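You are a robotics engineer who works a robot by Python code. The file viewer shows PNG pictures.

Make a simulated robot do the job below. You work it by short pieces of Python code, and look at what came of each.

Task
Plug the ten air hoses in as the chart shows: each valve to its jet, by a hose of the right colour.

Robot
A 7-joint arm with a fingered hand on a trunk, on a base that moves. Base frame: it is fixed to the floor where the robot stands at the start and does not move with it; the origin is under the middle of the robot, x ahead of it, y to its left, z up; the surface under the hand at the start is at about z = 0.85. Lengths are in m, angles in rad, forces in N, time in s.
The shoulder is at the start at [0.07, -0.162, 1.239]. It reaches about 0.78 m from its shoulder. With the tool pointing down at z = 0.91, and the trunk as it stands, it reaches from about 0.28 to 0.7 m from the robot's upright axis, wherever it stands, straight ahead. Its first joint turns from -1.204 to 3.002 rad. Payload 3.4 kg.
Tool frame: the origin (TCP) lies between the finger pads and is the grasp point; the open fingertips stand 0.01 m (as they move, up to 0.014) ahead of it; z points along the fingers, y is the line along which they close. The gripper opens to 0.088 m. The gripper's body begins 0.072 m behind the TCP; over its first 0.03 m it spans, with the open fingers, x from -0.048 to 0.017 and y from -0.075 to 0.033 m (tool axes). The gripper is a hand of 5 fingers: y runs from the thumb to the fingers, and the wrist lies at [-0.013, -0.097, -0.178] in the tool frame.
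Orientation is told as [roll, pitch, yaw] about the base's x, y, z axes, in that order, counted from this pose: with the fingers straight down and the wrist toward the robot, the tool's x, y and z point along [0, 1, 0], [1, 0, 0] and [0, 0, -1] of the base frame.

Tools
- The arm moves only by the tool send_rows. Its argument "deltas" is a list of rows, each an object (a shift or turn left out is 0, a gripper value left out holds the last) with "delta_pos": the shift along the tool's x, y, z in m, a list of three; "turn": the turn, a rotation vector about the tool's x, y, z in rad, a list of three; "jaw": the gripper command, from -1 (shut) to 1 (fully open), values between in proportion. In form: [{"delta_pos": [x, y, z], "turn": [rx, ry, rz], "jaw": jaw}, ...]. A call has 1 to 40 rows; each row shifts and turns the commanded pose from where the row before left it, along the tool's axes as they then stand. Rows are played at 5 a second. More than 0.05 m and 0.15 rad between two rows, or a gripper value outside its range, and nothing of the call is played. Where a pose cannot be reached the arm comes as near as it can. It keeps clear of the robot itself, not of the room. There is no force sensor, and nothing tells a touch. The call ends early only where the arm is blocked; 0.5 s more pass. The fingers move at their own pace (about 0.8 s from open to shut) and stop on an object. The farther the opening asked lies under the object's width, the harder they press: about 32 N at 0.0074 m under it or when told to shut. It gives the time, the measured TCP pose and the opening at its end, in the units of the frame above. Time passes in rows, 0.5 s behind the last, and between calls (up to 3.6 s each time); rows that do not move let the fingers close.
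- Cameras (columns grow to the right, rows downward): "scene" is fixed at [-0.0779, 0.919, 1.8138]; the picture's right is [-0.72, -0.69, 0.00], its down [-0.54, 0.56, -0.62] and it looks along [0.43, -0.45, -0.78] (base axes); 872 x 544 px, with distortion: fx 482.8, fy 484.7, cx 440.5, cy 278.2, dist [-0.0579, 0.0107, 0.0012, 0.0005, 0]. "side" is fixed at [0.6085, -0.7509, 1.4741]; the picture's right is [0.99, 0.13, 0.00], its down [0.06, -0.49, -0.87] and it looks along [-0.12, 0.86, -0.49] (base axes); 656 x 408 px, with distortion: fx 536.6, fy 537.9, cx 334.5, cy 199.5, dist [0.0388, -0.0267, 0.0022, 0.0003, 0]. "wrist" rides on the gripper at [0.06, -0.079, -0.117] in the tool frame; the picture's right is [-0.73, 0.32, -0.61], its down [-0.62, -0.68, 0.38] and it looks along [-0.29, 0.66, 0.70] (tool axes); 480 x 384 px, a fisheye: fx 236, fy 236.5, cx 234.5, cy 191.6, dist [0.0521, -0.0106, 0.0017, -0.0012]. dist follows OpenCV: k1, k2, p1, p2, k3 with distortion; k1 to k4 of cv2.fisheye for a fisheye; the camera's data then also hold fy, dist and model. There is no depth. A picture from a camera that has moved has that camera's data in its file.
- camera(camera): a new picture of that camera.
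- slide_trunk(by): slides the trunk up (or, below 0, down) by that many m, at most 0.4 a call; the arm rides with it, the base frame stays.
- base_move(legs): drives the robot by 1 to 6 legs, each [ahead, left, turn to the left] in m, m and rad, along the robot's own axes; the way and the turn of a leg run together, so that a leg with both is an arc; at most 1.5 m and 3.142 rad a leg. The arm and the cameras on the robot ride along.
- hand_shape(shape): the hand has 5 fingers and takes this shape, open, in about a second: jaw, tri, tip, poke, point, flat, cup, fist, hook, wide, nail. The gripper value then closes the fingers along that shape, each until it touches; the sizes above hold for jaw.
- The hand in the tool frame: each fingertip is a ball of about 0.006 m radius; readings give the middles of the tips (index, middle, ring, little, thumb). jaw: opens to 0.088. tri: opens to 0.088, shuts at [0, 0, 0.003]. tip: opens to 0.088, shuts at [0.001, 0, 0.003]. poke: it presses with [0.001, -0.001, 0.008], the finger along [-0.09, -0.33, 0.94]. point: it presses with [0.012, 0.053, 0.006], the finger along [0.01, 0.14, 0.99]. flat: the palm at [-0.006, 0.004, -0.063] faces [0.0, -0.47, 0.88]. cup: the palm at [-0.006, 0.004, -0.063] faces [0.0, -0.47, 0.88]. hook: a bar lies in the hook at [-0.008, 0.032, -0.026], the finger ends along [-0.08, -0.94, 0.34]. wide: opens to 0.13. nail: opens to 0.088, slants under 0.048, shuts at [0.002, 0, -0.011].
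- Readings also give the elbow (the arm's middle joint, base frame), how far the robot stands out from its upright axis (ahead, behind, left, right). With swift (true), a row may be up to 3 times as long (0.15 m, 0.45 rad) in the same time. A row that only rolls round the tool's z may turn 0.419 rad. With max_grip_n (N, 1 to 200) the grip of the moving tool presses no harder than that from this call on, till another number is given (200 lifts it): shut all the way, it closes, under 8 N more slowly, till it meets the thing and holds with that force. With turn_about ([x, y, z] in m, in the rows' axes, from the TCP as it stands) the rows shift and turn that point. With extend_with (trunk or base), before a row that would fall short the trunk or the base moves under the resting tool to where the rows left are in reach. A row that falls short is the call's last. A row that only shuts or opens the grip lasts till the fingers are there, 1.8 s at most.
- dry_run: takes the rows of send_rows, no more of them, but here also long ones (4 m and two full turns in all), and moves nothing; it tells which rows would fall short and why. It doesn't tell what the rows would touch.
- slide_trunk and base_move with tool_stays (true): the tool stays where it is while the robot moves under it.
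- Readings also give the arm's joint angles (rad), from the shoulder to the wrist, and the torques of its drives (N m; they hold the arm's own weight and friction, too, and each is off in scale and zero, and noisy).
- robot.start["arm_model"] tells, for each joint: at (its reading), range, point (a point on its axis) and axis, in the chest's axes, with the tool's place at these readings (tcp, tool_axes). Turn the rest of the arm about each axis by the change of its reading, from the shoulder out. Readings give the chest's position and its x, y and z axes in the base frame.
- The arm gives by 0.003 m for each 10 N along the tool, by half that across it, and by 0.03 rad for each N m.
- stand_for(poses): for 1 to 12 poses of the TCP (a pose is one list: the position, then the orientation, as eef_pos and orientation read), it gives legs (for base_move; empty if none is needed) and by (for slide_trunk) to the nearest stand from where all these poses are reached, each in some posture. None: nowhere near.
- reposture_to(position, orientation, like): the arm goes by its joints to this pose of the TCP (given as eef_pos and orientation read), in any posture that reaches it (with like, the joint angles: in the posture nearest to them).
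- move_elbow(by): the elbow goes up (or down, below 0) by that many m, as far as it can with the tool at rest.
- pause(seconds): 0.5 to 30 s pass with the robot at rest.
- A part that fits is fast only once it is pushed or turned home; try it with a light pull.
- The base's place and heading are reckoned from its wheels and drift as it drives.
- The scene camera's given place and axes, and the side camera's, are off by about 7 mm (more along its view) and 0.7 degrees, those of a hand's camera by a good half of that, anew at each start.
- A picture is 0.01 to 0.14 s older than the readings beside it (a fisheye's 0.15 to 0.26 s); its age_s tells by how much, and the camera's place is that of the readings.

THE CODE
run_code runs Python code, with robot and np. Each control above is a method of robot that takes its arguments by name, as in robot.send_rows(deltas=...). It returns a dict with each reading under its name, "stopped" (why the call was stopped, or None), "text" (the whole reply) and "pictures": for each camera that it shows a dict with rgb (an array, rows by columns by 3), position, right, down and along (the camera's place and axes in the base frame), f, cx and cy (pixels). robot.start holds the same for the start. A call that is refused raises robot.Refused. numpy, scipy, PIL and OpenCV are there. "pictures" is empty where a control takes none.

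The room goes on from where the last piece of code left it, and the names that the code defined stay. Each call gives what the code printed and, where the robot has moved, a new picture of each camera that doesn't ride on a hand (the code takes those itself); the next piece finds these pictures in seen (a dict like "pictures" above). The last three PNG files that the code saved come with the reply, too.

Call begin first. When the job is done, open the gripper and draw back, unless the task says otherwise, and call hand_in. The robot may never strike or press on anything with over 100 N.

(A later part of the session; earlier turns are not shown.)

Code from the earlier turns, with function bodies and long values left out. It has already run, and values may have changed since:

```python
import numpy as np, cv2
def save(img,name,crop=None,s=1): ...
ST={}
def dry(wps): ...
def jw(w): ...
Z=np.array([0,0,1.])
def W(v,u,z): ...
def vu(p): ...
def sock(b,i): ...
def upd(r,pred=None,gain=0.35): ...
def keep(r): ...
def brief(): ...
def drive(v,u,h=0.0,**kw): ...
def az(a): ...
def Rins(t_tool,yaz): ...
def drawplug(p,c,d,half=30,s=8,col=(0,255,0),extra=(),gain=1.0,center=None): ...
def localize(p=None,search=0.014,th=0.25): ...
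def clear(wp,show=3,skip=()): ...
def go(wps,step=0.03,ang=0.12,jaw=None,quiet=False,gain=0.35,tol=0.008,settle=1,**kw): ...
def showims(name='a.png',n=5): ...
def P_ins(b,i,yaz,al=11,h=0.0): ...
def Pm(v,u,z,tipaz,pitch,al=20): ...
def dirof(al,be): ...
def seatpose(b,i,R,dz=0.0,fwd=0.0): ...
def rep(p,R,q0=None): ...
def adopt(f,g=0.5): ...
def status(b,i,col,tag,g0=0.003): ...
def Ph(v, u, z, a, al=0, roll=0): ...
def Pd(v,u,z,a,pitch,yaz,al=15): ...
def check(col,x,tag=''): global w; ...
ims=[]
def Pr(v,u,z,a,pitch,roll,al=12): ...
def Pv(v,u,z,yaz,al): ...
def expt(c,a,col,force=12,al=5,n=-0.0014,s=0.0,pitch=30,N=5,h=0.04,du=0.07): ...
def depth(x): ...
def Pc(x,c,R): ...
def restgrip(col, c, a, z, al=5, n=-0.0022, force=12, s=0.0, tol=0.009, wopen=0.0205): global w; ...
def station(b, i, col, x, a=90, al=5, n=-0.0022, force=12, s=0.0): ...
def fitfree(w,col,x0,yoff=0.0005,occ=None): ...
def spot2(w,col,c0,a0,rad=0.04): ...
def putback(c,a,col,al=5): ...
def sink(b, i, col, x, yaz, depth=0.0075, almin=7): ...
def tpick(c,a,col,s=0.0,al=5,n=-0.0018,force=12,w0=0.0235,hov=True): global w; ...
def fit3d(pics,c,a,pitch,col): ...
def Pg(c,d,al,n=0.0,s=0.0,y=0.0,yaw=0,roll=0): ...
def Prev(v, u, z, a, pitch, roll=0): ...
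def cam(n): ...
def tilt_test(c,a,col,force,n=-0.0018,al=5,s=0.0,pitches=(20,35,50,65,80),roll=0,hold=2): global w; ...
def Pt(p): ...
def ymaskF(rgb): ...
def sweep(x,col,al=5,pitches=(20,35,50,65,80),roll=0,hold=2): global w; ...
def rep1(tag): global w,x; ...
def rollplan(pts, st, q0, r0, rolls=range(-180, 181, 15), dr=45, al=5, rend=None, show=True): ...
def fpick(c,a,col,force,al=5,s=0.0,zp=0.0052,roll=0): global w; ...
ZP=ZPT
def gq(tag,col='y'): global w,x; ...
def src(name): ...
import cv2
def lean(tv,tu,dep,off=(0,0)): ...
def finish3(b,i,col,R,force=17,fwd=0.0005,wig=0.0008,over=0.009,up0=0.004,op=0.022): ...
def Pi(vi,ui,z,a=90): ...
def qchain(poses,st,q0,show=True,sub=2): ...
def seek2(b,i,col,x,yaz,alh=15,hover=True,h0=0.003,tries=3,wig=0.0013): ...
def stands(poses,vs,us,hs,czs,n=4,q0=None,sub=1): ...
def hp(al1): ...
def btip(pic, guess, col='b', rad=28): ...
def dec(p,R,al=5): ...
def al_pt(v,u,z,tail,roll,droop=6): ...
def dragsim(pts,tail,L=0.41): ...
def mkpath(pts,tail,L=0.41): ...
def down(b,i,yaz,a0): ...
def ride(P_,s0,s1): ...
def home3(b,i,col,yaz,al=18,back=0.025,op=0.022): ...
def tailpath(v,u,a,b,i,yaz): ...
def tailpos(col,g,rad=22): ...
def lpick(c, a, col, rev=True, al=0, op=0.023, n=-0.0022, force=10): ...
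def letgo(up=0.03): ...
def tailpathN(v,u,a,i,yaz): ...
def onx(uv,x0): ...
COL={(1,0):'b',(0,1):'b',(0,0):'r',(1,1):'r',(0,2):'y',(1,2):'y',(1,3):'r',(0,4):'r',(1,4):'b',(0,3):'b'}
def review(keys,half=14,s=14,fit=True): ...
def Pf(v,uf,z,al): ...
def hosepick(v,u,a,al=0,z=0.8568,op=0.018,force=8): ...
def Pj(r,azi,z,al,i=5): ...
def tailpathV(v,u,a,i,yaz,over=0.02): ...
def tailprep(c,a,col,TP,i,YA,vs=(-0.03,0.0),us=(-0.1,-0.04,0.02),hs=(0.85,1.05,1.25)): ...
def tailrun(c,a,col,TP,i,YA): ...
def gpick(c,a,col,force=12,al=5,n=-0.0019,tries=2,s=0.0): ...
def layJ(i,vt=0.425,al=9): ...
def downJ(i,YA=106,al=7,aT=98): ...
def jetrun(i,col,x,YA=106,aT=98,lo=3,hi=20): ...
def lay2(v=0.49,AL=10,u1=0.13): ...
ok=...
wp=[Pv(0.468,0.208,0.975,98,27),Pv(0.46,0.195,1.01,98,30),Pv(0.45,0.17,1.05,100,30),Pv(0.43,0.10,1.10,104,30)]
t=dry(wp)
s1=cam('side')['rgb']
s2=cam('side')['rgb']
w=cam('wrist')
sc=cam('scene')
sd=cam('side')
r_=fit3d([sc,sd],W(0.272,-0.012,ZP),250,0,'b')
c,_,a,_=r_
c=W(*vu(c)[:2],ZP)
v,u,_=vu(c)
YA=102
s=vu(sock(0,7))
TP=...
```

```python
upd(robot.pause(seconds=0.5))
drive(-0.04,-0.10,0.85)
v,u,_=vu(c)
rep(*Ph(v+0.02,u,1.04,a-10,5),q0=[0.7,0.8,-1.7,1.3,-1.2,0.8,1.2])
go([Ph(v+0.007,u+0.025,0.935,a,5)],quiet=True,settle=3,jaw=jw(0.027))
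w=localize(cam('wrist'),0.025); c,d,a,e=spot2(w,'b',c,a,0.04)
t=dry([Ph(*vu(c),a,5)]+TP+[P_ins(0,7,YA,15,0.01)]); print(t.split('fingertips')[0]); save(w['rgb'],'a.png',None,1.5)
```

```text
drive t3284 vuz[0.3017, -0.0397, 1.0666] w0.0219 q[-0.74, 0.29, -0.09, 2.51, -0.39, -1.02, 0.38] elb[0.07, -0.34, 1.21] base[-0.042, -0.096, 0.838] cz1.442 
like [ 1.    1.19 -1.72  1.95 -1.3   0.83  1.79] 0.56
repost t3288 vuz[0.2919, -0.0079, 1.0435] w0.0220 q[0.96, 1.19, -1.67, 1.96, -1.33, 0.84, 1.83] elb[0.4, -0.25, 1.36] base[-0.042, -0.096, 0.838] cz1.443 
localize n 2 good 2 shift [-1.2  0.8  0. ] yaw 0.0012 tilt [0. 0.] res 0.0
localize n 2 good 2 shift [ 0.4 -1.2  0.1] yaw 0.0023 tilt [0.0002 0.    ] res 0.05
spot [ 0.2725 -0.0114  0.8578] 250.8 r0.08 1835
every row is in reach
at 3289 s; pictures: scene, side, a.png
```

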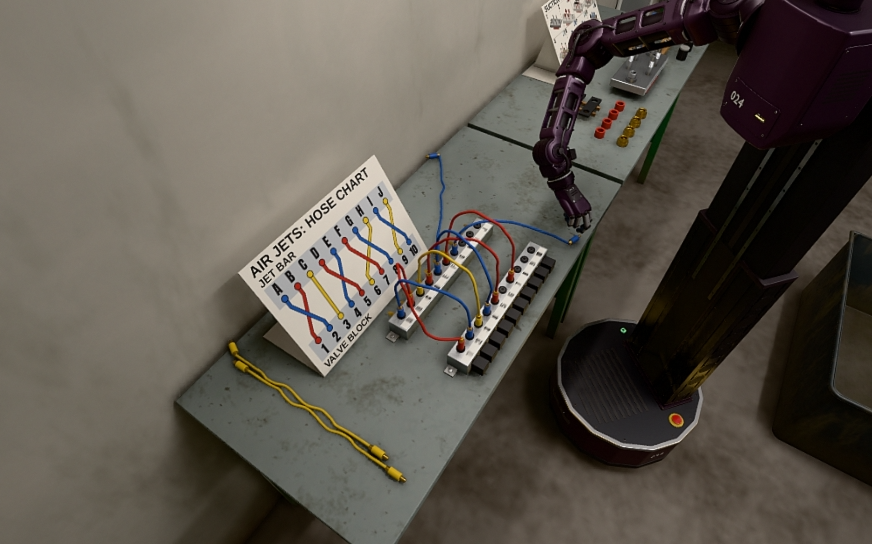

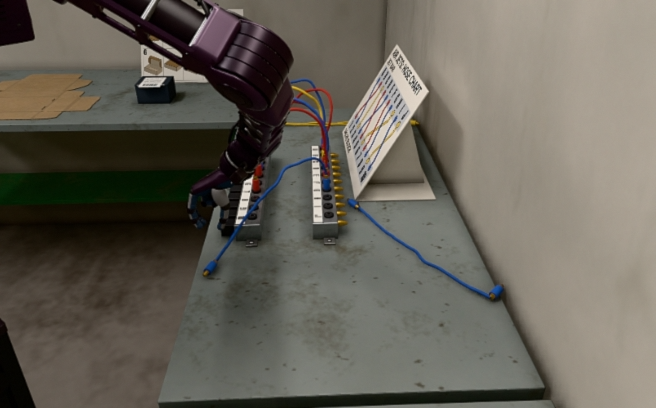

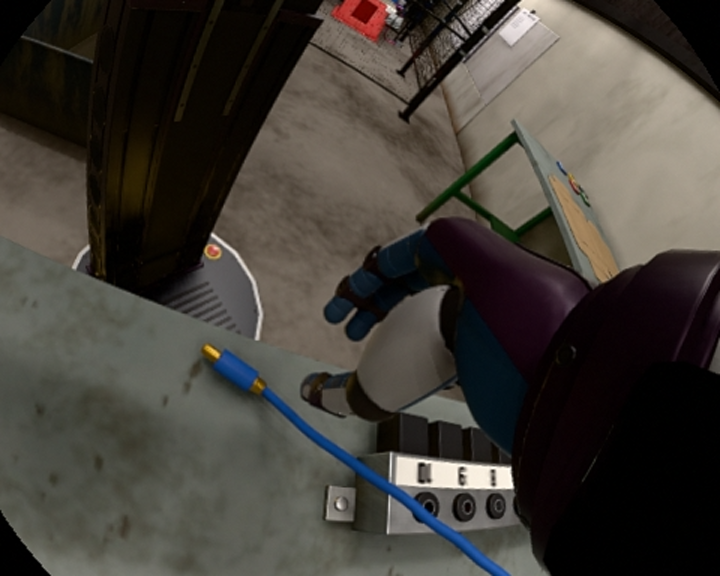

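```python
import re
txt=open('lib52.py').read(); k=txt.index('def tpick'); body=txt[k:]; m=re.search(r'\ndef ',body); body=body[:m.start()] if m else body
old="    yt=ytri(w)/1000+0.0005; ST['c']=(c2,a2)\n"
new=old+"""    if e2>0.2 or abs(xq[2]-yt)>0.002:
        PRI['n'],PRI['y'],PRI['be'],PRI['al']=xp[1],yt,-0.05,xp[3]; xh=fitH(w,col,np.array([xp[0],xp[1],yt,xp[3],-0.05]),wide=True); print('   in-hand fit',fx(xh),'r%.2f'%ST['he'])
        if ST['he']<0.2 and abs(xh[3]-xp[3])<0.13 and ST['r']['grip_width']>0.007: xq=xh.copy(); xq[1]=0.5*(xh[1]+xp[1]); e2=ST['he']; ST['c']=(c1,a1)
"""
assert old in body
open('lib73.py','w').write(body.replace(old,new)); exec(compile(open('lib73.py').read(),'/workdir/runs/start0/lib73.py','exec'))
ims.clear()
try:
    ok,x=tailrun(c,a,'b',TP,7,YA); print('result',ok)
finally: showims('b.png')
```

```text
plug [ 0.2725 -0.0117  0.8578] 251.2 res 0.074 moved [-0.  -0.3 -0. ]
   down [ 0.9 -1.3  0.5] [ 5.  -2.1] r0.09
   down [ 0.6 -0.9  0.4] [ 4.9 -2.3] r0.09
   down [ 0.7 -1.9 -0.6] [ 4.7 -2.3] r0.09
   shut [-0.6 -2.5  1.7] [ 5.  -9.7] r0.15 tips y -0.6 0.0136
   lifted [-0.9 -3.4  0.8] [ 6.2 -6.3] r0.14 ty -0.1 w 0.0123
   depth [1.8 2.3 2. ] [[7.4, 11.4, 2.8], [-7.7, 10.7, 1.7], [-0.5, -11.3, 2.2]]
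spot [ 0.2706 -0.0103  0.8578] 262.9 r0.07 1794
   down [-1.  -1.4  1.2] [ 4.9 -2. ] r0.10
   down [-0.7 -1.5  0.8] [ 5.2 -1.5] r0.10
   down [-0.4 -0.9  0.1] [ 5.2 -1.4] r0.09
   down [ 0.4 -1.2 -0.1] [ 5.1 -1.4] r0.09
   shut [ 0.7 -1.2  1.7] [ 5.2 -9.2] r0.16 tips y -1.1 0.011
   in-hand fit [ 0.2 -3.4 -0.1] [11.7 -3.5] r0.16
   lifted [-0. -3. -0.] [12.  -3.7] r0.15 ty -1.3 w 0.0102
   depth [1.1 3.9 1.9] [[7.8, 8.9, 3.3], [-6.5, 10.5, 3.1], [0.2, -12.2, 2.5]]
   p2 [-0.3 -3.  -0.2] [ 9.7 -2. ] r0.13 ty -1.0 w 0.0095
   over [-0.5 -2.4 -0.3] [ 9.6 -1. ] r0.16 ty -1.0 w 0.0095
   hover [-1.6 -1.4 -0.6] [13.1 -1.8] r0.13 ray 2.1 side -0.6 z 10.7 tilt [-2. -2.] 82 [ 0.4  1.3 -1.1]
   servo [-1.1 -1.9 -0.5] [12.8 -1.7] r0.14 ray 0.1 side -0.3 z 4.6 tilt [-2. -1.] 72 [0.6 0.6 0.3]
   tap [-0.8 -1.8 -0.4] [12.6 -2. ] r0.13 ray 1.2 side 0.1 z -1.8 tilt [-2. -1.] 54 [ 0.4 -0.2  0.3]
      F [-1. -0. -3.]
True
   sunk [-2.3 -1.4 -0.6] [18.  -1.7] r0.16 tip [ 2.   1.8 -5.3] F [-1. -2. -7.] lag [0.4 2.1 4.5]
result True
at 3326 s; pictures: scene, side, b.png
```

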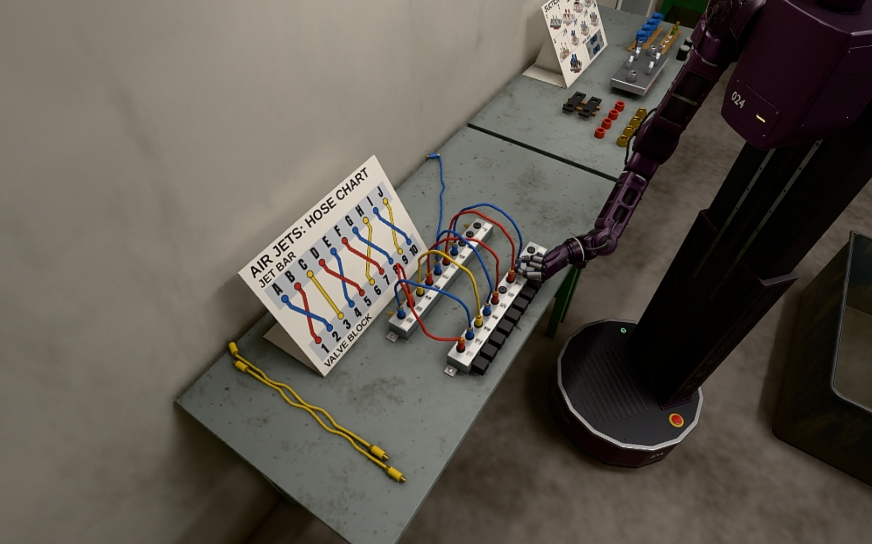

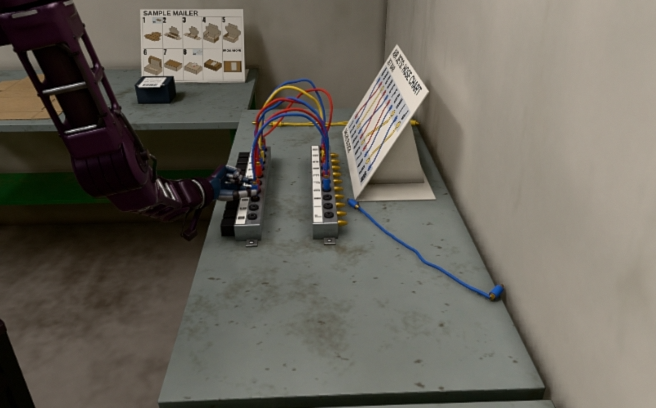

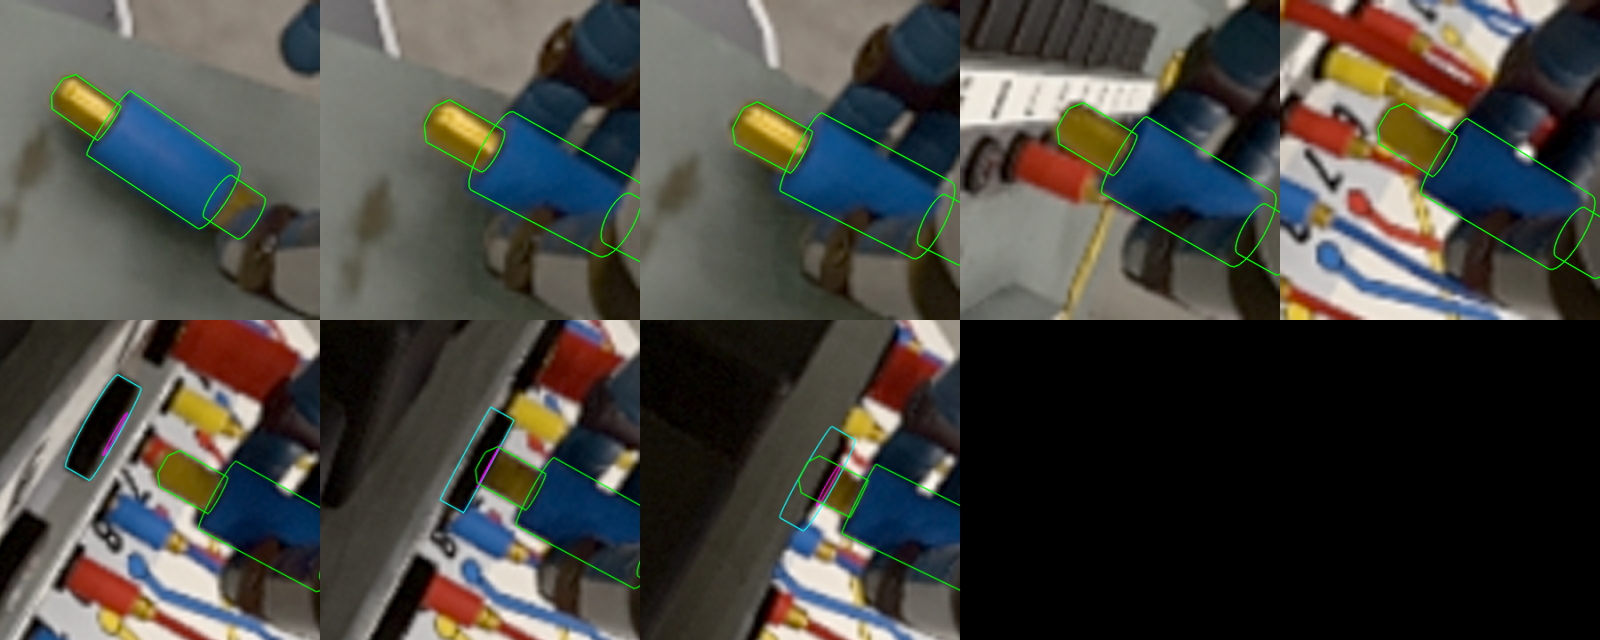

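```python
def home4(b,i,col,yaz,al=21,back=0.025,op=0.022,fwd=0.0003):
    keep(robot.send_rows(deltas=[{'jaw':jw(v)} for v in (0.013,0.017,op)]+[{}]))
    R=Rins(dirof(np.radians(al),0),yaz); ST['tau0']=np.array(ST['r']['joint torques']); zh=R[:,2]*[1,1,0]; zh/=np.linalg.norm(zh)
    for k in range(2):
        ok=finish3(b,i,col,R,force=18,fwd=fwd,op=op,up0=0.003)
        if ok: break
        p,_=seatpose(b,i,R,0.016,0.0); go([(p-0.005*zh,R)],step=0.006,quiet=True,settle=3); g,f,good,rel=status(b,i,col,'look',0.004)
        if good: adopt(f)
    go([(ST['p']-0.008*zh+0.007*Z,R),(ST['p']-back*zh+0.022*Z,R)],step=0.008,quiet=True,settle=3); g=status(b,i,col,'free',0.0)[0]; COL[(b,i)]=col
    return ok and g<0.0012
ims.clear()
try: print(home4(0,7,'b',YA,back=0.035))
finally: showims('b.png')
```

```text
open t3329.2 gap 7.2 r0.18 brass 97 rel [ 3.9 -1.3  3.9] F [-0.  0. -0.] [[7.7, 17.4, 3.8], [0.4, -18.4, 2.2]] 73
   push lag 4.1 t3334.7 gap 2.4 r0.24 brass 13 rel [-6.7 -2.   2.9] F [ 5.  0. -7.] [[5.0, 5.9, 2.1], [0.8, -10.8, 1.6]] 57
   look t3338.4 gap 2.1 r0.19 brass 3 rel [ 9.8  0.1 11. ] F [-1. -0. -1.] [[7.3, 17.4, 4.3], [-0.1, -19.0, 2.6]] 72
   open t3339.5 gap 2.4 r0.20 brass 8 rel [ 7.2 -2.1  5.8] F [-1. -0. -0.] [[7.3, 17.4, 4.3], [-0.1, -19.0, 2.6]] 73
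   push lag 5.4 t3344.4 gap 0.5 r0.19 brass 0 rel [-0.9 -0.4 -0. ] F [ -1.   0. -11.] [[5.9, 8.9, 3.5], [-2.9, -10.8, 1.9]] 68
   pull lag -1.1 t3346.2 gap 0.1 r0.17 brass 0 rel [ 4.3 -0.3  1.5] F [0. 3. 2.] [[6.8, 10.2, 3.5], [2.3, -11.3, 1.5]] 72
   free t3350.5 gap 0.4 r0.13 brass 0 rel [ 9.9 -0.2 39.9] F [-2. -1.  0.] [[7.0, 17.2, 3.0], [0.3, -19.1, 2.1]] 57
True
at 3351 s; pictures: scene, side, b.png
```

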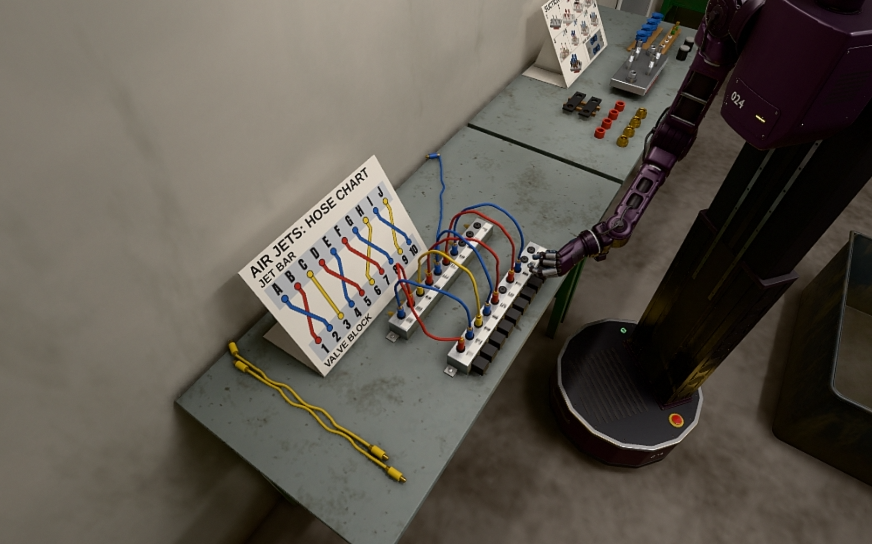

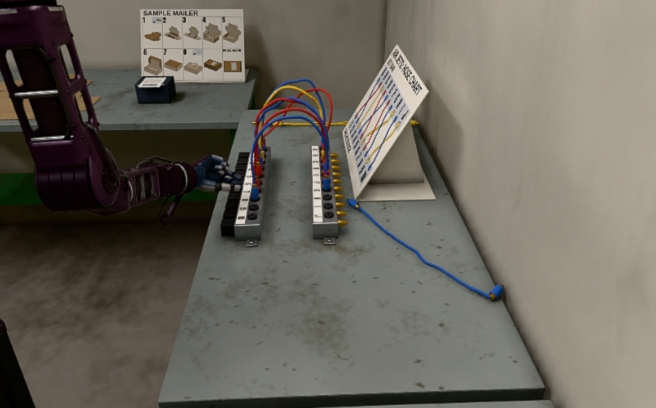

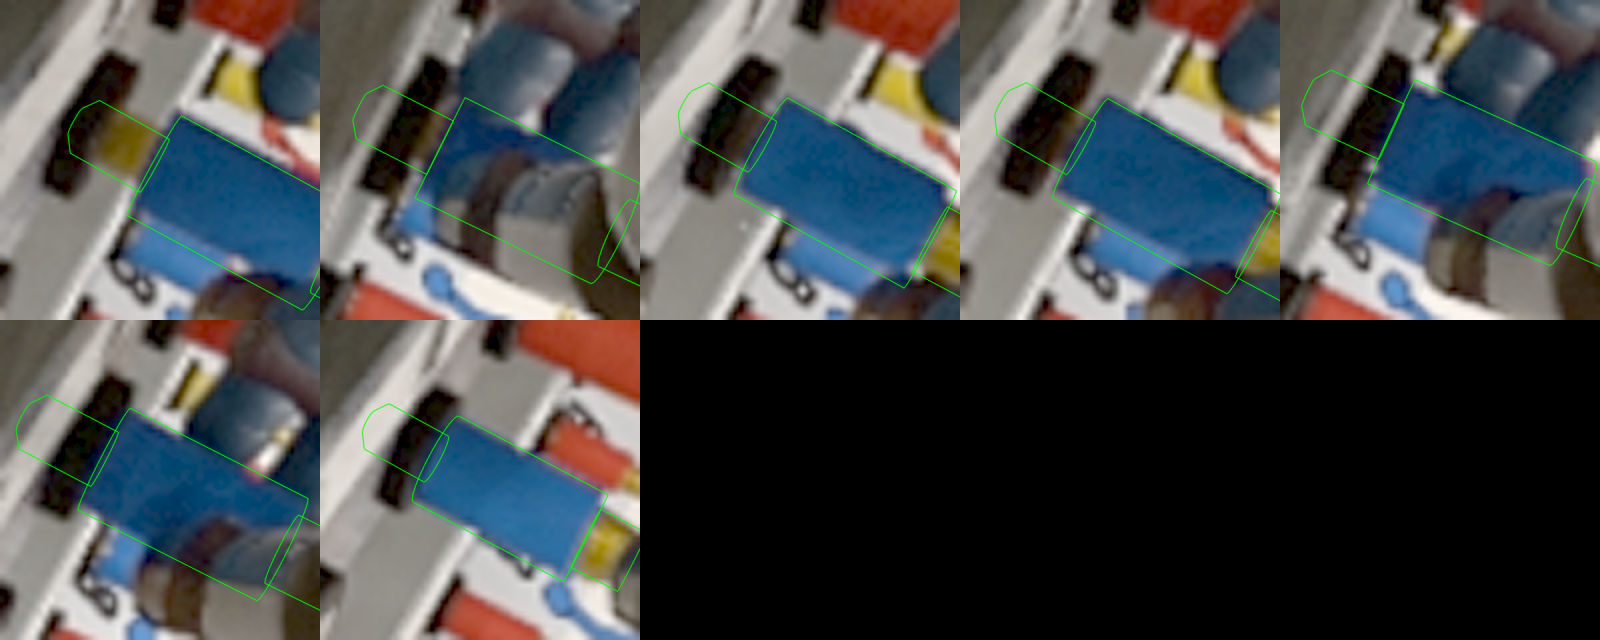

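```python
wp=[Pv(0.29,0.17,0.97,104,25),Pv(0.30,0.13,1.10,108,35)]
print(dry(wp).split('fingertips')[0]); go(wp,step=0.02,quiet=True)
AL=7
def peelY(v,u,a,AL=7):
    return [Ph(v,u,ZP,a,5),Pr(v+0.01,u,0.93,180,-14,0,AL),Pr(v+0.035,u,1.03,180,-33,20,AL),Pr(v+0.09,u,1.13,180,-50,48,AL),Pr(v+0.19,u,1.22,180,-66,80,AL),Pr(v+0.28,u,1.295,180,-78,98,AL),Pr(v+0.29,u,1.325,180,-85,100,AL),Pr(v+0.15,u,1.335,180,-89,100,AL)]
pk=peelY(0.314,0.745,180)
for P in pk: dec(*P)
o=stands(pk,(-0.14,-0.1,-0.07,-0.04),(0.5,0.56,0.62),(0.6,0.8,1.0,1.2),[1.44],q0=[0.1,0.8,-1.0,1.6,0.1,-0.5,1.0],n=6)
```

```text
every row is in reach

[0.314 0.745 0.858] a 180 pitch 0 roll 0 y [0. 1. 0.] z [-0.09  0.   -1.  ]
[0.324 0.745 0.93 ] a 180 pitch -16 roll -0 y [ 0.  1. -0.] z [-0.36  0.   -0.93]
[0.349 0.745 1.03 ] a 181 pitch -35 roll 20 y [0.19 0.94 0.29] z [-0.61  0.34 -0.72]
[0.404 0.745 1.13 ] a 182 pitch -51 roll 50 y [0.57 0.67 0.48] z [-0.59  0.74 -0.33]
[0.504 0.745 1.22 ] a 185 pitch -66 roll 84 y [0.9  0.17 0.4 ] z [-0.21  0.98  0.04]
[0.594 0.745 1.295] a 189 pitch -78 roll 107 y [ 0.97 -0.14  0.21] z [0.11 0.98 0.15]
[0.604 0.745 1.325] a 200 pitch -84 roll 120 y [ 0.98 -0.17  0.09] z [0.16 0.98 0.14]
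[0.464 0.745 1.335] a 236 pitch -88 roll 156 y [ 0.98 -0.17  0.02] z [0.17 0.98 0.12]
[-0.1   0.5   0.6   1.44] [0.66, 0.74, 0.5, 0.5, 0.82, 0.89, 0.84, 0.57] [ 0.8  0.3 -1.8  0.7 -0.7  0.3  1.9] [ 0.3  0.2 -0.1  1.9  0.1 -0.5  1.7]
[-0.1   0.5   0.8   1.44] [0.54, 0.56, 0.61, 0.53, 0.78, 1.11, 0.9, 0.45] [ 0.9  0.5 -2.   1.   0.1  0.1  1.3] [ 0.2  0.2  0.2  2.1  0.3 -0.6  1.6]
[-0.1   0.56  0.6   1.44] [0.53, 0.64, 0.52, 0.45, 0.75, 1.07, 1.0, 0.45] [ 0.9  0.4 -2.   1.  -0.3  0.2  1.6] [ 0.2  0.3  0.   2.1  0.3 -0.6  1.7]
[-0.1   0.5   1.    1.44] [0.73, 0.5, 0.64, 0.46, 0.61, 0.96, 0.78, 0.36] [ 0.8  0.7 -1.8  1.1  0.5  0.1  0.8] [-0.1  1.3 -0.2  2.2  2.5  0.9  0.3]
[-0.1   0.56  0.8   1.44] [0.6, 0.49, 0.58, 0.44, 0.66, 1.09, 1.01, 0.36] [ 0.8  0.7 -2.   1.1  0.3  0.1  1. ] [ 0.   0.3  0.3  2.2  0.5 -0.6  1.5]
[-0.14  0.5   0.8   1.44] [0.66, 0.69, 0.39, 0.36, 0.69, 1.0, 1.11, 0.6] [ 0.8  0.5 -1.8  0.7 -0.5  0.3  1.7] [ 0.3  0.3  0.2  1.9  0.4 -0.5  1.6]
at 3353 s; pictures: scene, side
```

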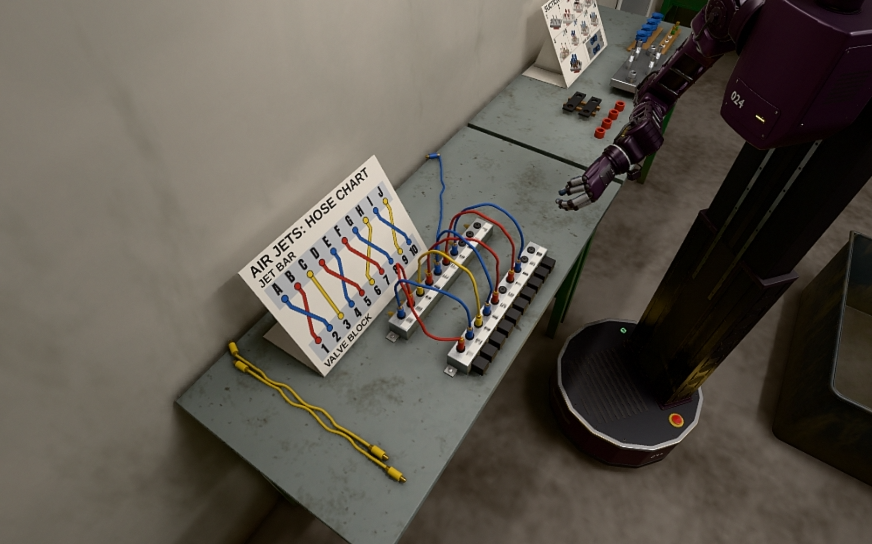

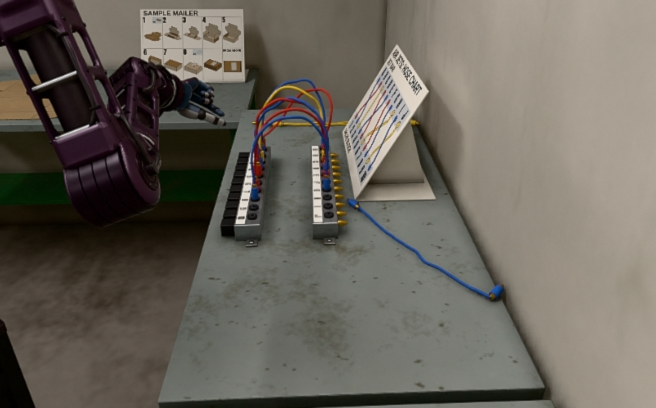

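```python
go([Pv(0.31,0.12,1.2,105,50)],step=0.03,quiet=True)
rep(*Ph(0.36,0.12,1.2,180,5),q0=[0.9,0.9,-1.6,1.6,0.6,-0.3,0.6])
SY=(-0.10,0.50,0.72,1.44)
drive(*SY[:3])
wp=[Ph(0.46,0.70,1.12,180,5)]; print(dry(wp).split('fingertips')[0]); go(wp,quiet=True,settle=3)
w=localize(cam('wrist'),0.03); save(w['rgb'],'a.png',None,2)
sc=cam('scene'); save(cv2.resize(sc['rgb'][330:500,215:425],None,fx=4.5,fy=4.5,interpolation=cv2.INTER_CUBIC),'b.png')
```

```text
t3354 vuz[0.3043, 0.1265, 1.1541] w0.0210 q[0.01, 0.6, -0.61, 2.51, -0.08, -1.29, -0.4] elb[0.27, -0.23, 1.18] base[-0.042, -0.096, 0.841] cz1.442  err [ -3.4   6.8 -48.7] 0.135
out of reach, approached as far as the arm can: row 3 (row 3: joint 4 at its end (1 is at the shoulder); short by 0.028 m and 0.07 rad)
Traceback (most recent call last):
  File "code446", line 1, in <module>
    go([Pv(0.31,0.12,1.2,105,50)],step=0.03,quiet=True)
    ~~^^^^^^^^^^^^^^^^^^^^^^^^^^^^^^^^^^^^^^^^^^^^^^^^^
Stop
at 3354 s; pictures: scene, side
```

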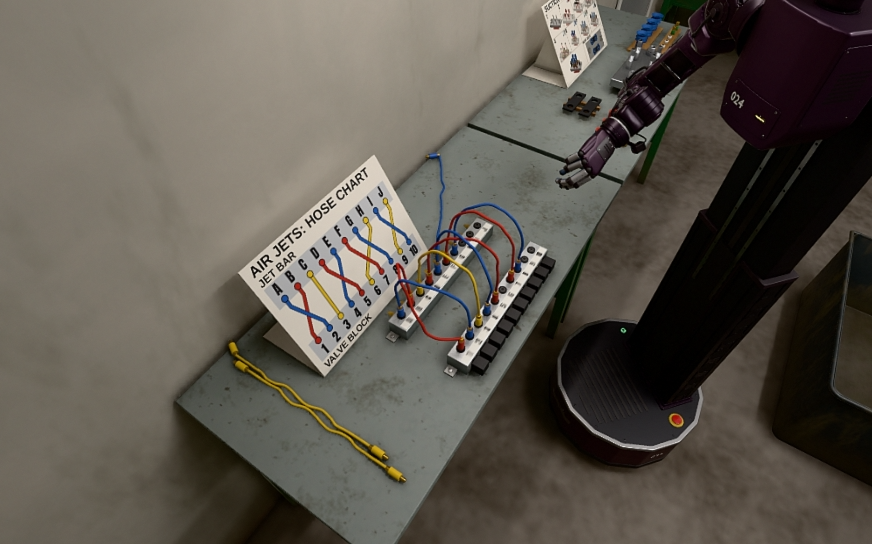

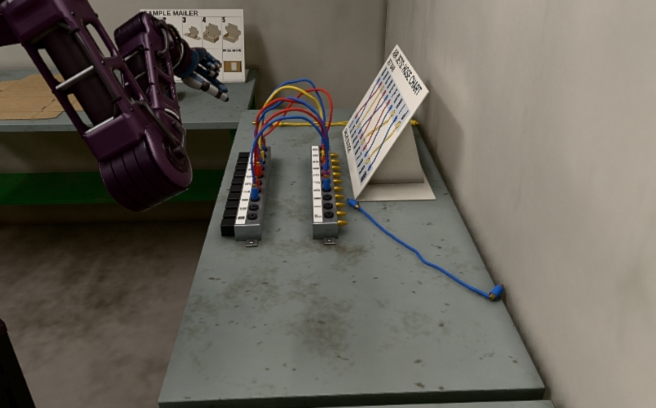

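```python
upd(robot.pause(seconds=0.5))
SY=(-0.10,0.50,0.72,1.44)
drive(*SY[:3])
wp=[Pv(0.36,0.72,1.16,100,60),Ph(0.46,0.72,1.10,180,5)]; t=dry(wp); print(t.split('fingertips')[0]); assert t.startswith('every'); go(wp,quiet=True,settle=3)
print(brief())
w=cam('wrist'); save(w['rgb'],'a.png',None,2)
sc=cam('scene'); save(cv2.resize(sc['rgb'][330:500,215:425],None,fx=4.5,fy=4.5,interpolation=cv2.INTER_CUBIC),'b.png')
```

```text
drive t3358 vuz[0.2711, 0.6772, 1.152] w0.0210 q[0.01, 0.6, -0.61, 2.51, -0.08, -1.28, -0.4] elb[0.18, 0.32, 1.18] base[-0.102, 0.503, 0.709] cz1.442 
every row is in reach

t3362 vuz[0.4605, 0.7169, 1.1053] w0.0210 q[0.74, 0.64, -0.57, 1.25, 1.29, -1.22, -0.66] elb[0.31, 0.42, 1.27] base[-0.102, 0.503, 0.709] cz1.442
at 3362 s; pictures: scene, side, a.png, b.png
```

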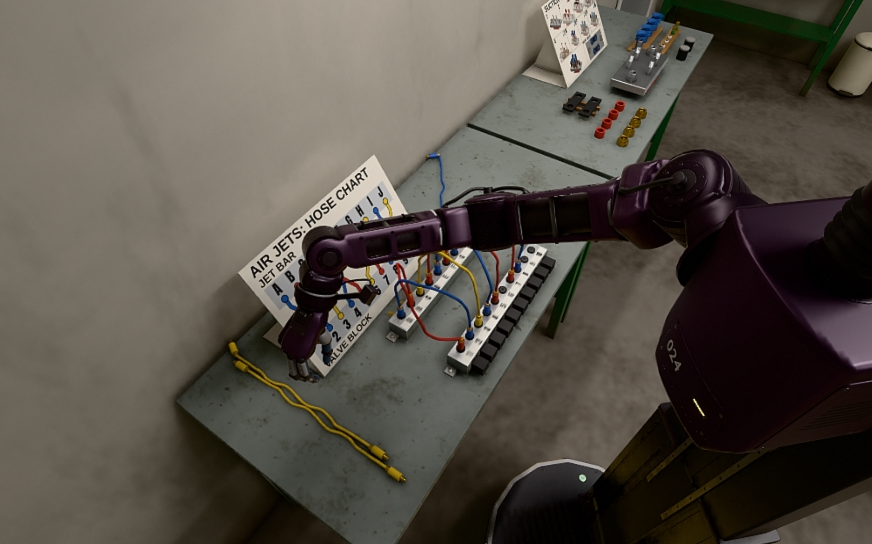

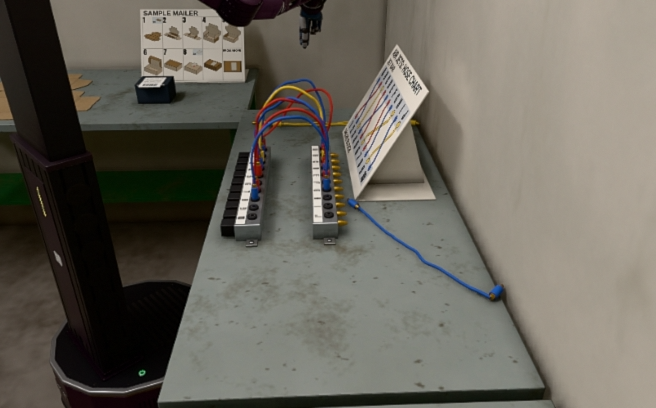

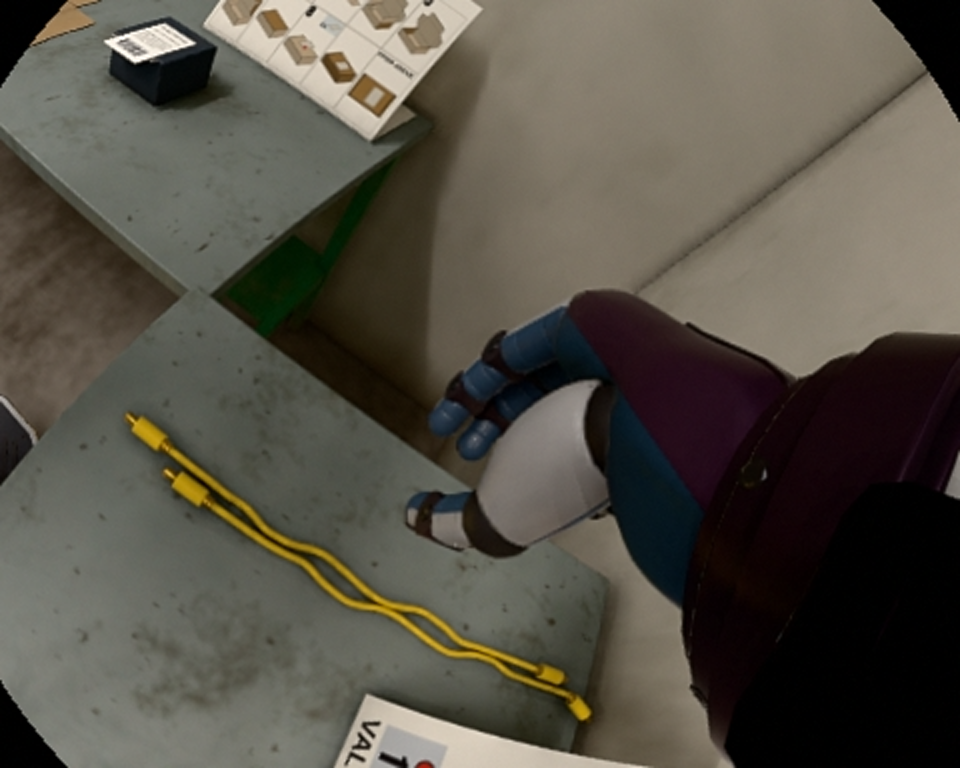

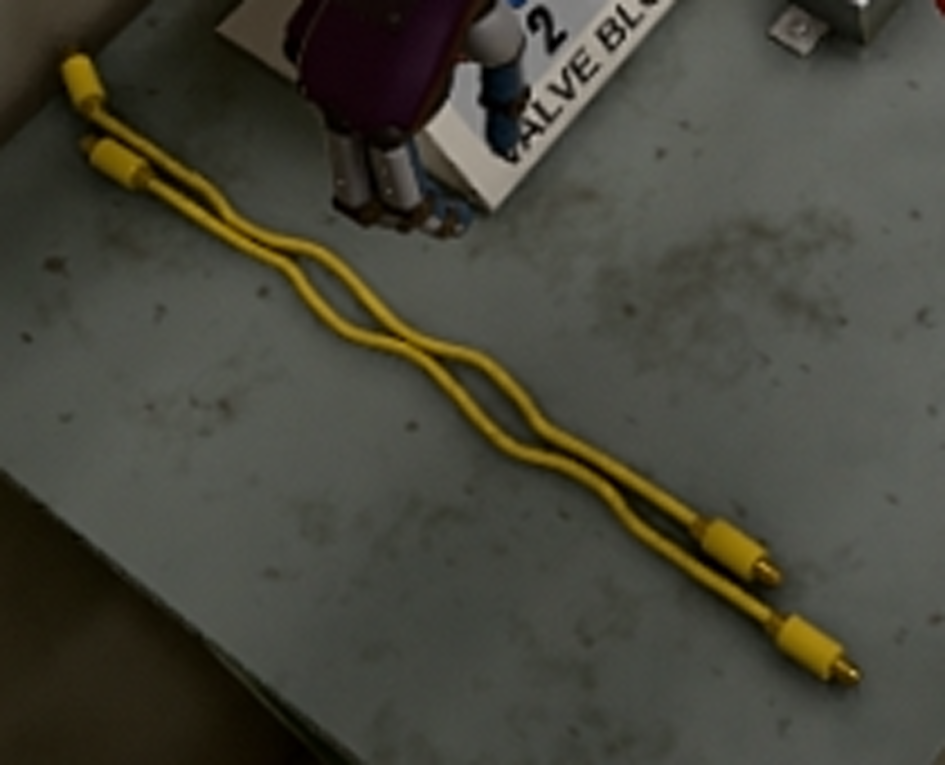

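```python
ims.clear()
rep(*Ph(0.35,0.745,1.03,180,5),q0=[0.85,0.5,-1.9,1.0,-0.2,0.2,1.5])
go([Ph(0.335,0.745,0.93,180,5)],quiet=True,settle=3,jaw=jw(0.027))
w=cam('wrist'); c,d,a,e=spot2(w,'y',W(0.314,0.745,ZP),180,0.02)
v,u,_=vu(c); pk=peelY(v,u+0.008,a); pk[0]=Ph(v,u,ZP,a,5)
t=dry(pk); print(t.split('fingertips')[0]); save(w['rgb'],'a.png',None,1.5); ims.append(drawplug(w,c,az(a),40,4,gain=1.4)); showims('b.png')
```

```text
like [ 1.55  0.58 -2.46  1.51 -0.3   0.04  2.01] 0.1
repost t3365 vuz[0.3494, 0.7453, 1.0344] w0.0210 q[1.57, 0.58, -2.49, 1.53, 0.06, 0.02, 1.68] elb[0.36, 0.48, 1.42] base[-0.102, 0.503, 0.709] cz1.442 
spot [0.3174 0.7402 0.8578] 180.2 r0.10 1445
every row is in reach
at 3366 s; pictures: scene, side, a.png, b.png
```

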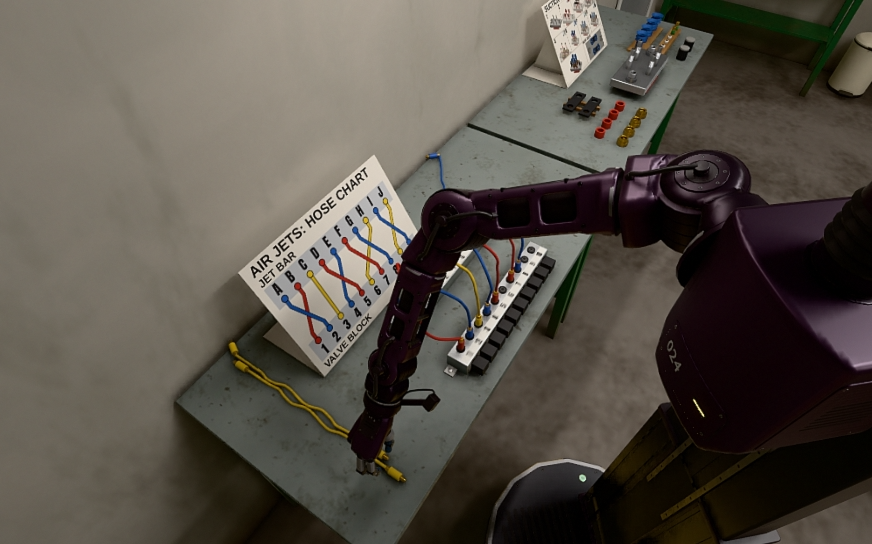

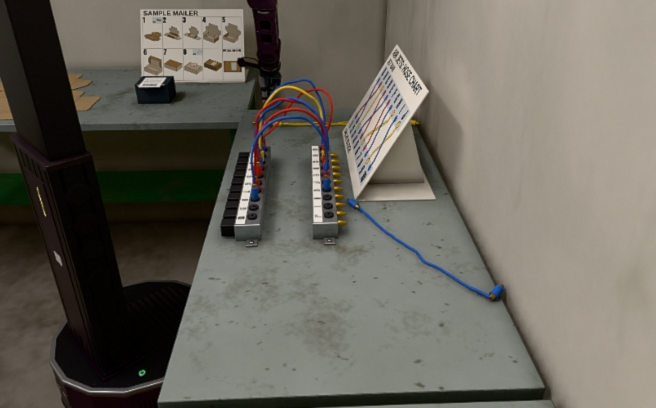

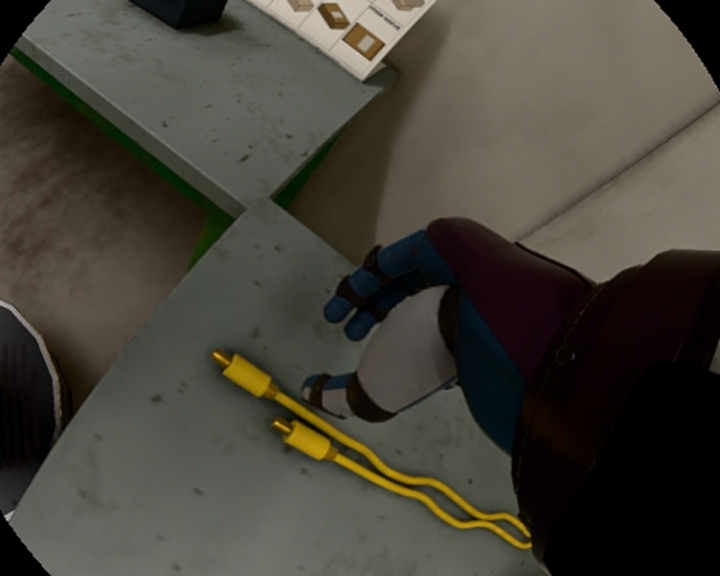

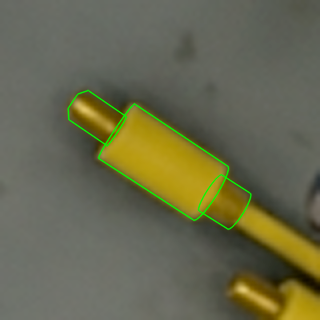

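```python
qn=np.array(ST['r']['joint angles'])
pk=pk[:7]; HI=[Pr(0.50,0.748,1.45,180,-89,100,AL),Pr(0.44,0.748,1.58,180,-89,100,AL)]
m,q1,q2=qchain(pk+HI,SY,qn)
print(dry(pk+HI).split('fingertips')[0])
# after a rigid drive to the right-hand stand
for S in [(-0.11,-0.30,0.72,1.44),(-0.11,-0.30,0.6,1.44)]:
    P=ride(HI[-1],SY,S); dec(*P)
    DN=[P,Pr(0.47,-0.2,1.45,125,-87,50,AL),Pr(0.48,-0.27,1.312,125,-86,50,AL)]+lay2(0.49,10,0.09)
    qchain(DN,S,q2)
```

```text
[-0.1   0.5   0.72  1.44] [0.61, 0.71, 0.56, 0.52, 0.81, 1.01, 0.91, 0.51, 0.16] [ 0.9  0.4 -2.   0.9 -0.4  0.2  1.7] [ 1.   0.7 -0.4  2.2  0.3 -1.3  2.3]
every row is in reach

[ 0.43  -0.052  1.58 ] a 236 pitch -88 roll 156 y [ 0.98 -0.17  0.02] z [0.17 0.98 0.12]
[-0.11 -0.3   0.72  1.44] [0.21, 0.21, 0.43, 0.51, 0.53, 0.61, 0.59, 0.41, 0.33] [ 1.1  0.8 -0.6  2.2  0.3 -1.2  2.5] [ 0.5 -0.1 -0.5  1.1 -1.4 -0.9  2.7]
[ 0.456 -0.118  1.58 ] a 229 pitch -88 roll 156 y [ 0.96 -0.29  0.02] z [0.29 0.95 0.12]
[-0.11 -0.3   0.6   1.44] [0.21, 0.25, 0.45, 0.54, 0.58, 0.65, 0.56, 0.39, 0.24] [ 1.1  0.8 -0.6  2.2  0.3 -1.2  2.5] [ 0.6 -0.1 -0.6  1.  -1.4 -0.9  2.8]
at 3366 s; pictures: scene, side
```

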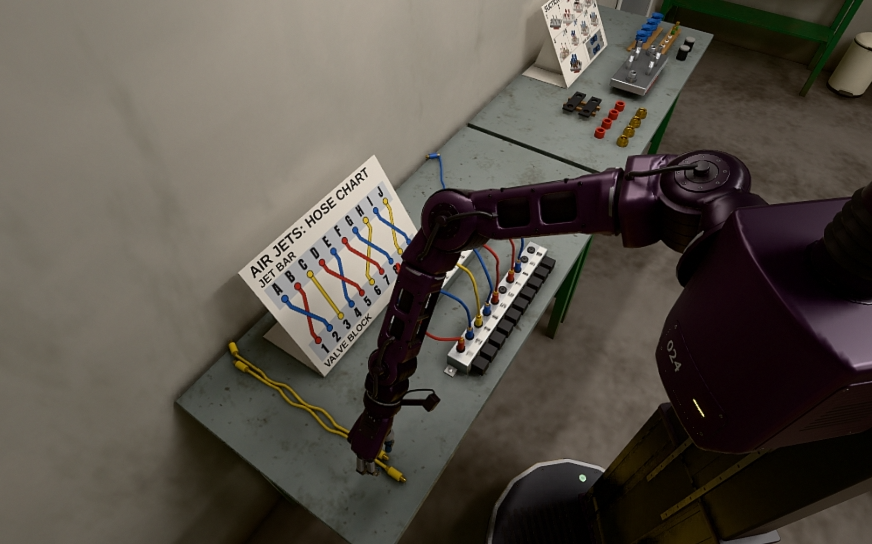

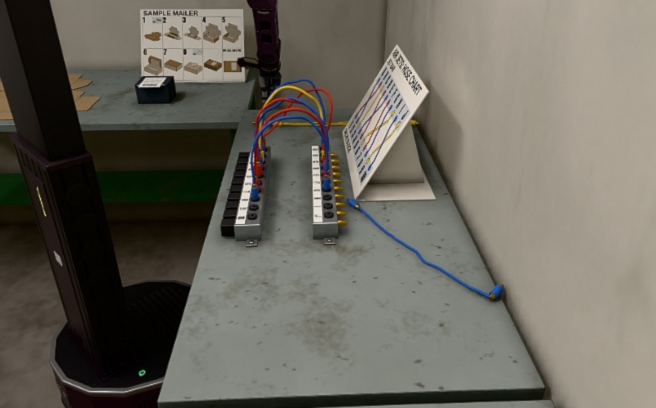

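```python
print([np.round(j['range'],2) for j in robot.start['arm_model']['joints']] if isinstance(robot.start['arm_model'],dict) and 'joints' in robot.start['arm_model'] else robot.start['arm_model'].keys())
LH=lay2(0.49,10,0.092); BH=downJ(7,104,10); endH=[P_ins(1,7,104,12,0.03),P_ins(1,7,104,12,0.0),P_ins(1,7,104,21,0.0)]
S2=(-0.11,-0.25,0.6,1.44); S3=(-0.01,-0.02,0.6,1.44)
print('branch A'); m,q1,q3=qchain([ride(HI[-1],SY,S2),Pr(0.47,-0.2,1.45,125,-87,50,AL),Pr(0.48,-0.27,1.312,125,-86,50,AL)]+LH,S2,q2)
qchain(LH[-1:]+BH+endH,S3,q3)
print('branch B')
for S in [(-0.1,0.5,1.0,1.44),(-0.07,0.54,1.2,1.44),(-0.1,0.56,1.0,1.44)]:
    m,q1,qq=qchain(pk+HI,S,[0.8,0.7,-1.8,1.1,0.5,0.1,0.8])
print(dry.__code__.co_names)
```

```text
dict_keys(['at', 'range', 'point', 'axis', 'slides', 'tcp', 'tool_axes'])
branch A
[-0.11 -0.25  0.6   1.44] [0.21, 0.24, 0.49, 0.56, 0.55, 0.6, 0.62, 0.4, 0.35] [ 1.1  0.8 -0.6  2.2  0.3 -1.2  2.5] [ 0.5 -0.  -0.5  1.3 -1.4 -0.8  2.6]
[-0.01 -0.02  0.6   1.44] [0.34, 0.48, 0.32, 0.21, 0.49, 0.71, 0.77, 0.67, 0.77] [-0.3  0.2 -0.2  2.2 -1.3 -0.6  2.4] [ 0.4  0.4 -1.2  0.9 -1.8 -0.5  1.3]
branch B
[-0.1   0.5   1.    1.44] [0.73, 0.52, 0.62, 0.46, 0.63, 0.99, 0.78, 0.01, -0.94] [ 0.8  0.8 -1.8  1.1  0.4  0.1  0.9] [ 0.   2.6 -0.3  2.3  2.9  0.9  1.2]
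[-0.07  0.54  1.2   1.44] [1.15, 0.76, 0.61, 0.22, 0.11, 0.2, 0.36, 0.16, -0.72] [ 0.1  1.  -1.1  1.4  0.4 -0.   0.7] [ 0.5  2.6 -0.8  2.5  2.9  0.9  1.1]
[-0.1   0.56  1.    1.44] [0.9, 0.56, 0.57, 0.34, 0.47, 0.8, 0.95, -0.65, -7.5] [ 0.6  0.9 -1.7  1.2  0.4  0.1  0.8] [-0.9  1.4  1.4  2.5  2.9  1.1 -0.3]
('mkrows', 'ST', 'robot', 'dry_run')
at 3366 s; pictures: none, as the robot has not moved
```

```python
ims.clear()
try:
    x=gpick(c,a,'y',al=5)
    go(pk[1:4],step=0.02,ang=0.09,quiet=True,settle=1); x=check('y',x,'p3')
    assert ST['he']<0.27 and x[3]>np.radians(-4)
    go(pk[4:],step=0.014,ang=0.09,quiet=True,settle=2); x=check('y',x,'p6')
finally: showims('b.png')
```

```text
plug [0.3177 0.7399 0.8578] 180.3 res 0.101 moved [ 0.3 -0.3 -0. ]
   down [ 1.6 -1.5 -1.3] [ 4.9 -0.1] r0.10
   down [ 0.7 -1.3  0.3] [ 4.8 -0.5] r0.10
   down [ 0.2 -0.8  1. ] [ 4.8 -0.5] r0.10
   down [ 0.1 -1.3  0.4] [ 4.8 -0.4] r0.10
   shut [-0.6 -2.3 -1.9] [ 4.9 -5.4] r0.11 tips y -1.8 0.0094
   lifted [-0.9 -1.7 -1.8] [ 4.8 -3.6] r0.10 ty -1.3 w 0.0074
   depth [1.7 2.  0.2] [[6.7, 8.8, 4.1], [-7.7, 9.9, 3.2], [-0.3, -12.0, 2.0]]
   p3 [-1.3 -0.9 -2. ] [10.2 -4. ] r0.11 ty -2.1 w 0.0068
   p6 [-1.2 -1.3 -1.9] [ 5.  -3.6] r0.11 ty -2.0 w 0.008
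at 3387 s; pictures: scene, side, b.png
```

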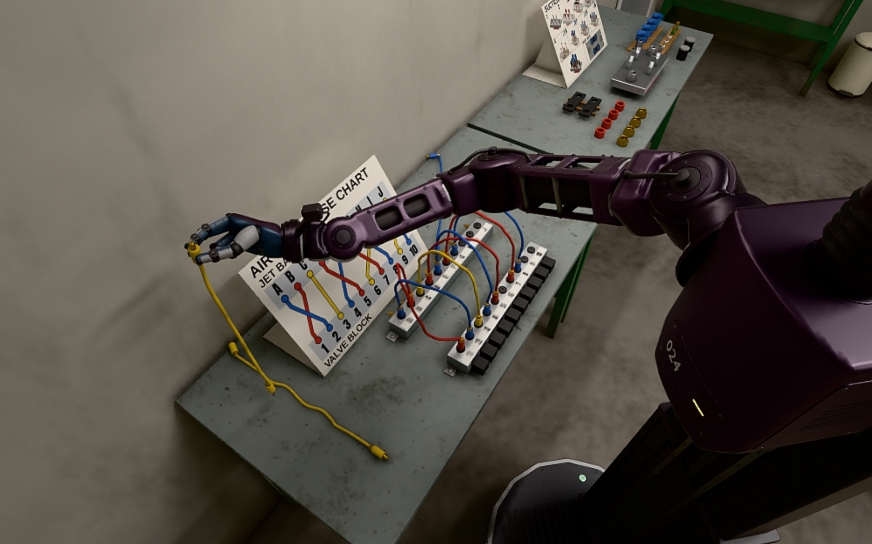

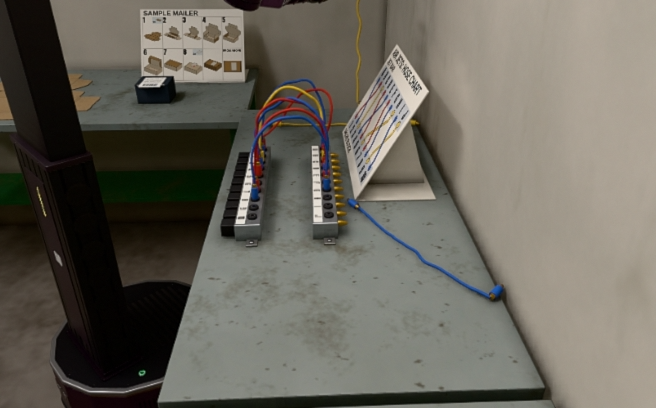

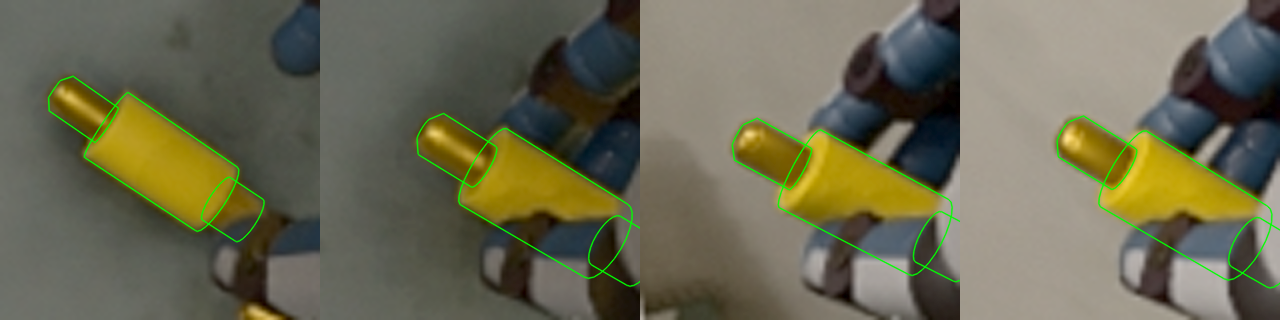

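```python
ims.clear(); AL=9
HI=[Pr(0.50,0.748,1.45,180,-89,100,AL),Pr(0.45,0.748,1.585,180,-89,100,AL)]
t=dry(HI); print(t.split('fingertips')[0]); assert t.startswith('every')
try:
    go(HI,step=0.016,ang=0.06,quiet=True,settle=3); x=check('y',x,'high')
    assert ST['he']<0.27 and x[3]>np.radians(-2)
    drive(*S2[:3]); x=check('y',x,'driven')
    DN=[Pr(0.47,-0.15,1.52,125,-88,50,AL),Pr(0.48,-0.24,1.40,125,-87,50,AL),Pr(0.48,-0.27,1.312,125,-86,50,AL)]
    LH=lay2(0.49,AL,0.092)
    t=dry(DN+LH); print(t.split('fingertips')[0]); assert t.startswith('every') and ST['he']<0.27
    go(DN,step=0.014,ang=0.06,quiet=True,settle=3); x=check('y',x,'low')
finally: showims('b.png')
```

```text
would fall short: row 2 (row 2: joint 3, 5 at its end (1 is at the shoulder); short by 0.097 m and 0.0 rad; another posture of the arm reaches the last pose; with extend_with the robot looks for a place from which the rows are in reach)

Traceback (most recent call last):
  File "code452", line 3, in <module>
    t=dry(HI); print(t.split('fingertips')[0]); assert t.startswith('every')
                                                       ~~~~~~~~~~~~^^^^^^^^^
AssertionError
at 3390 s; pictures: scene, side
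```

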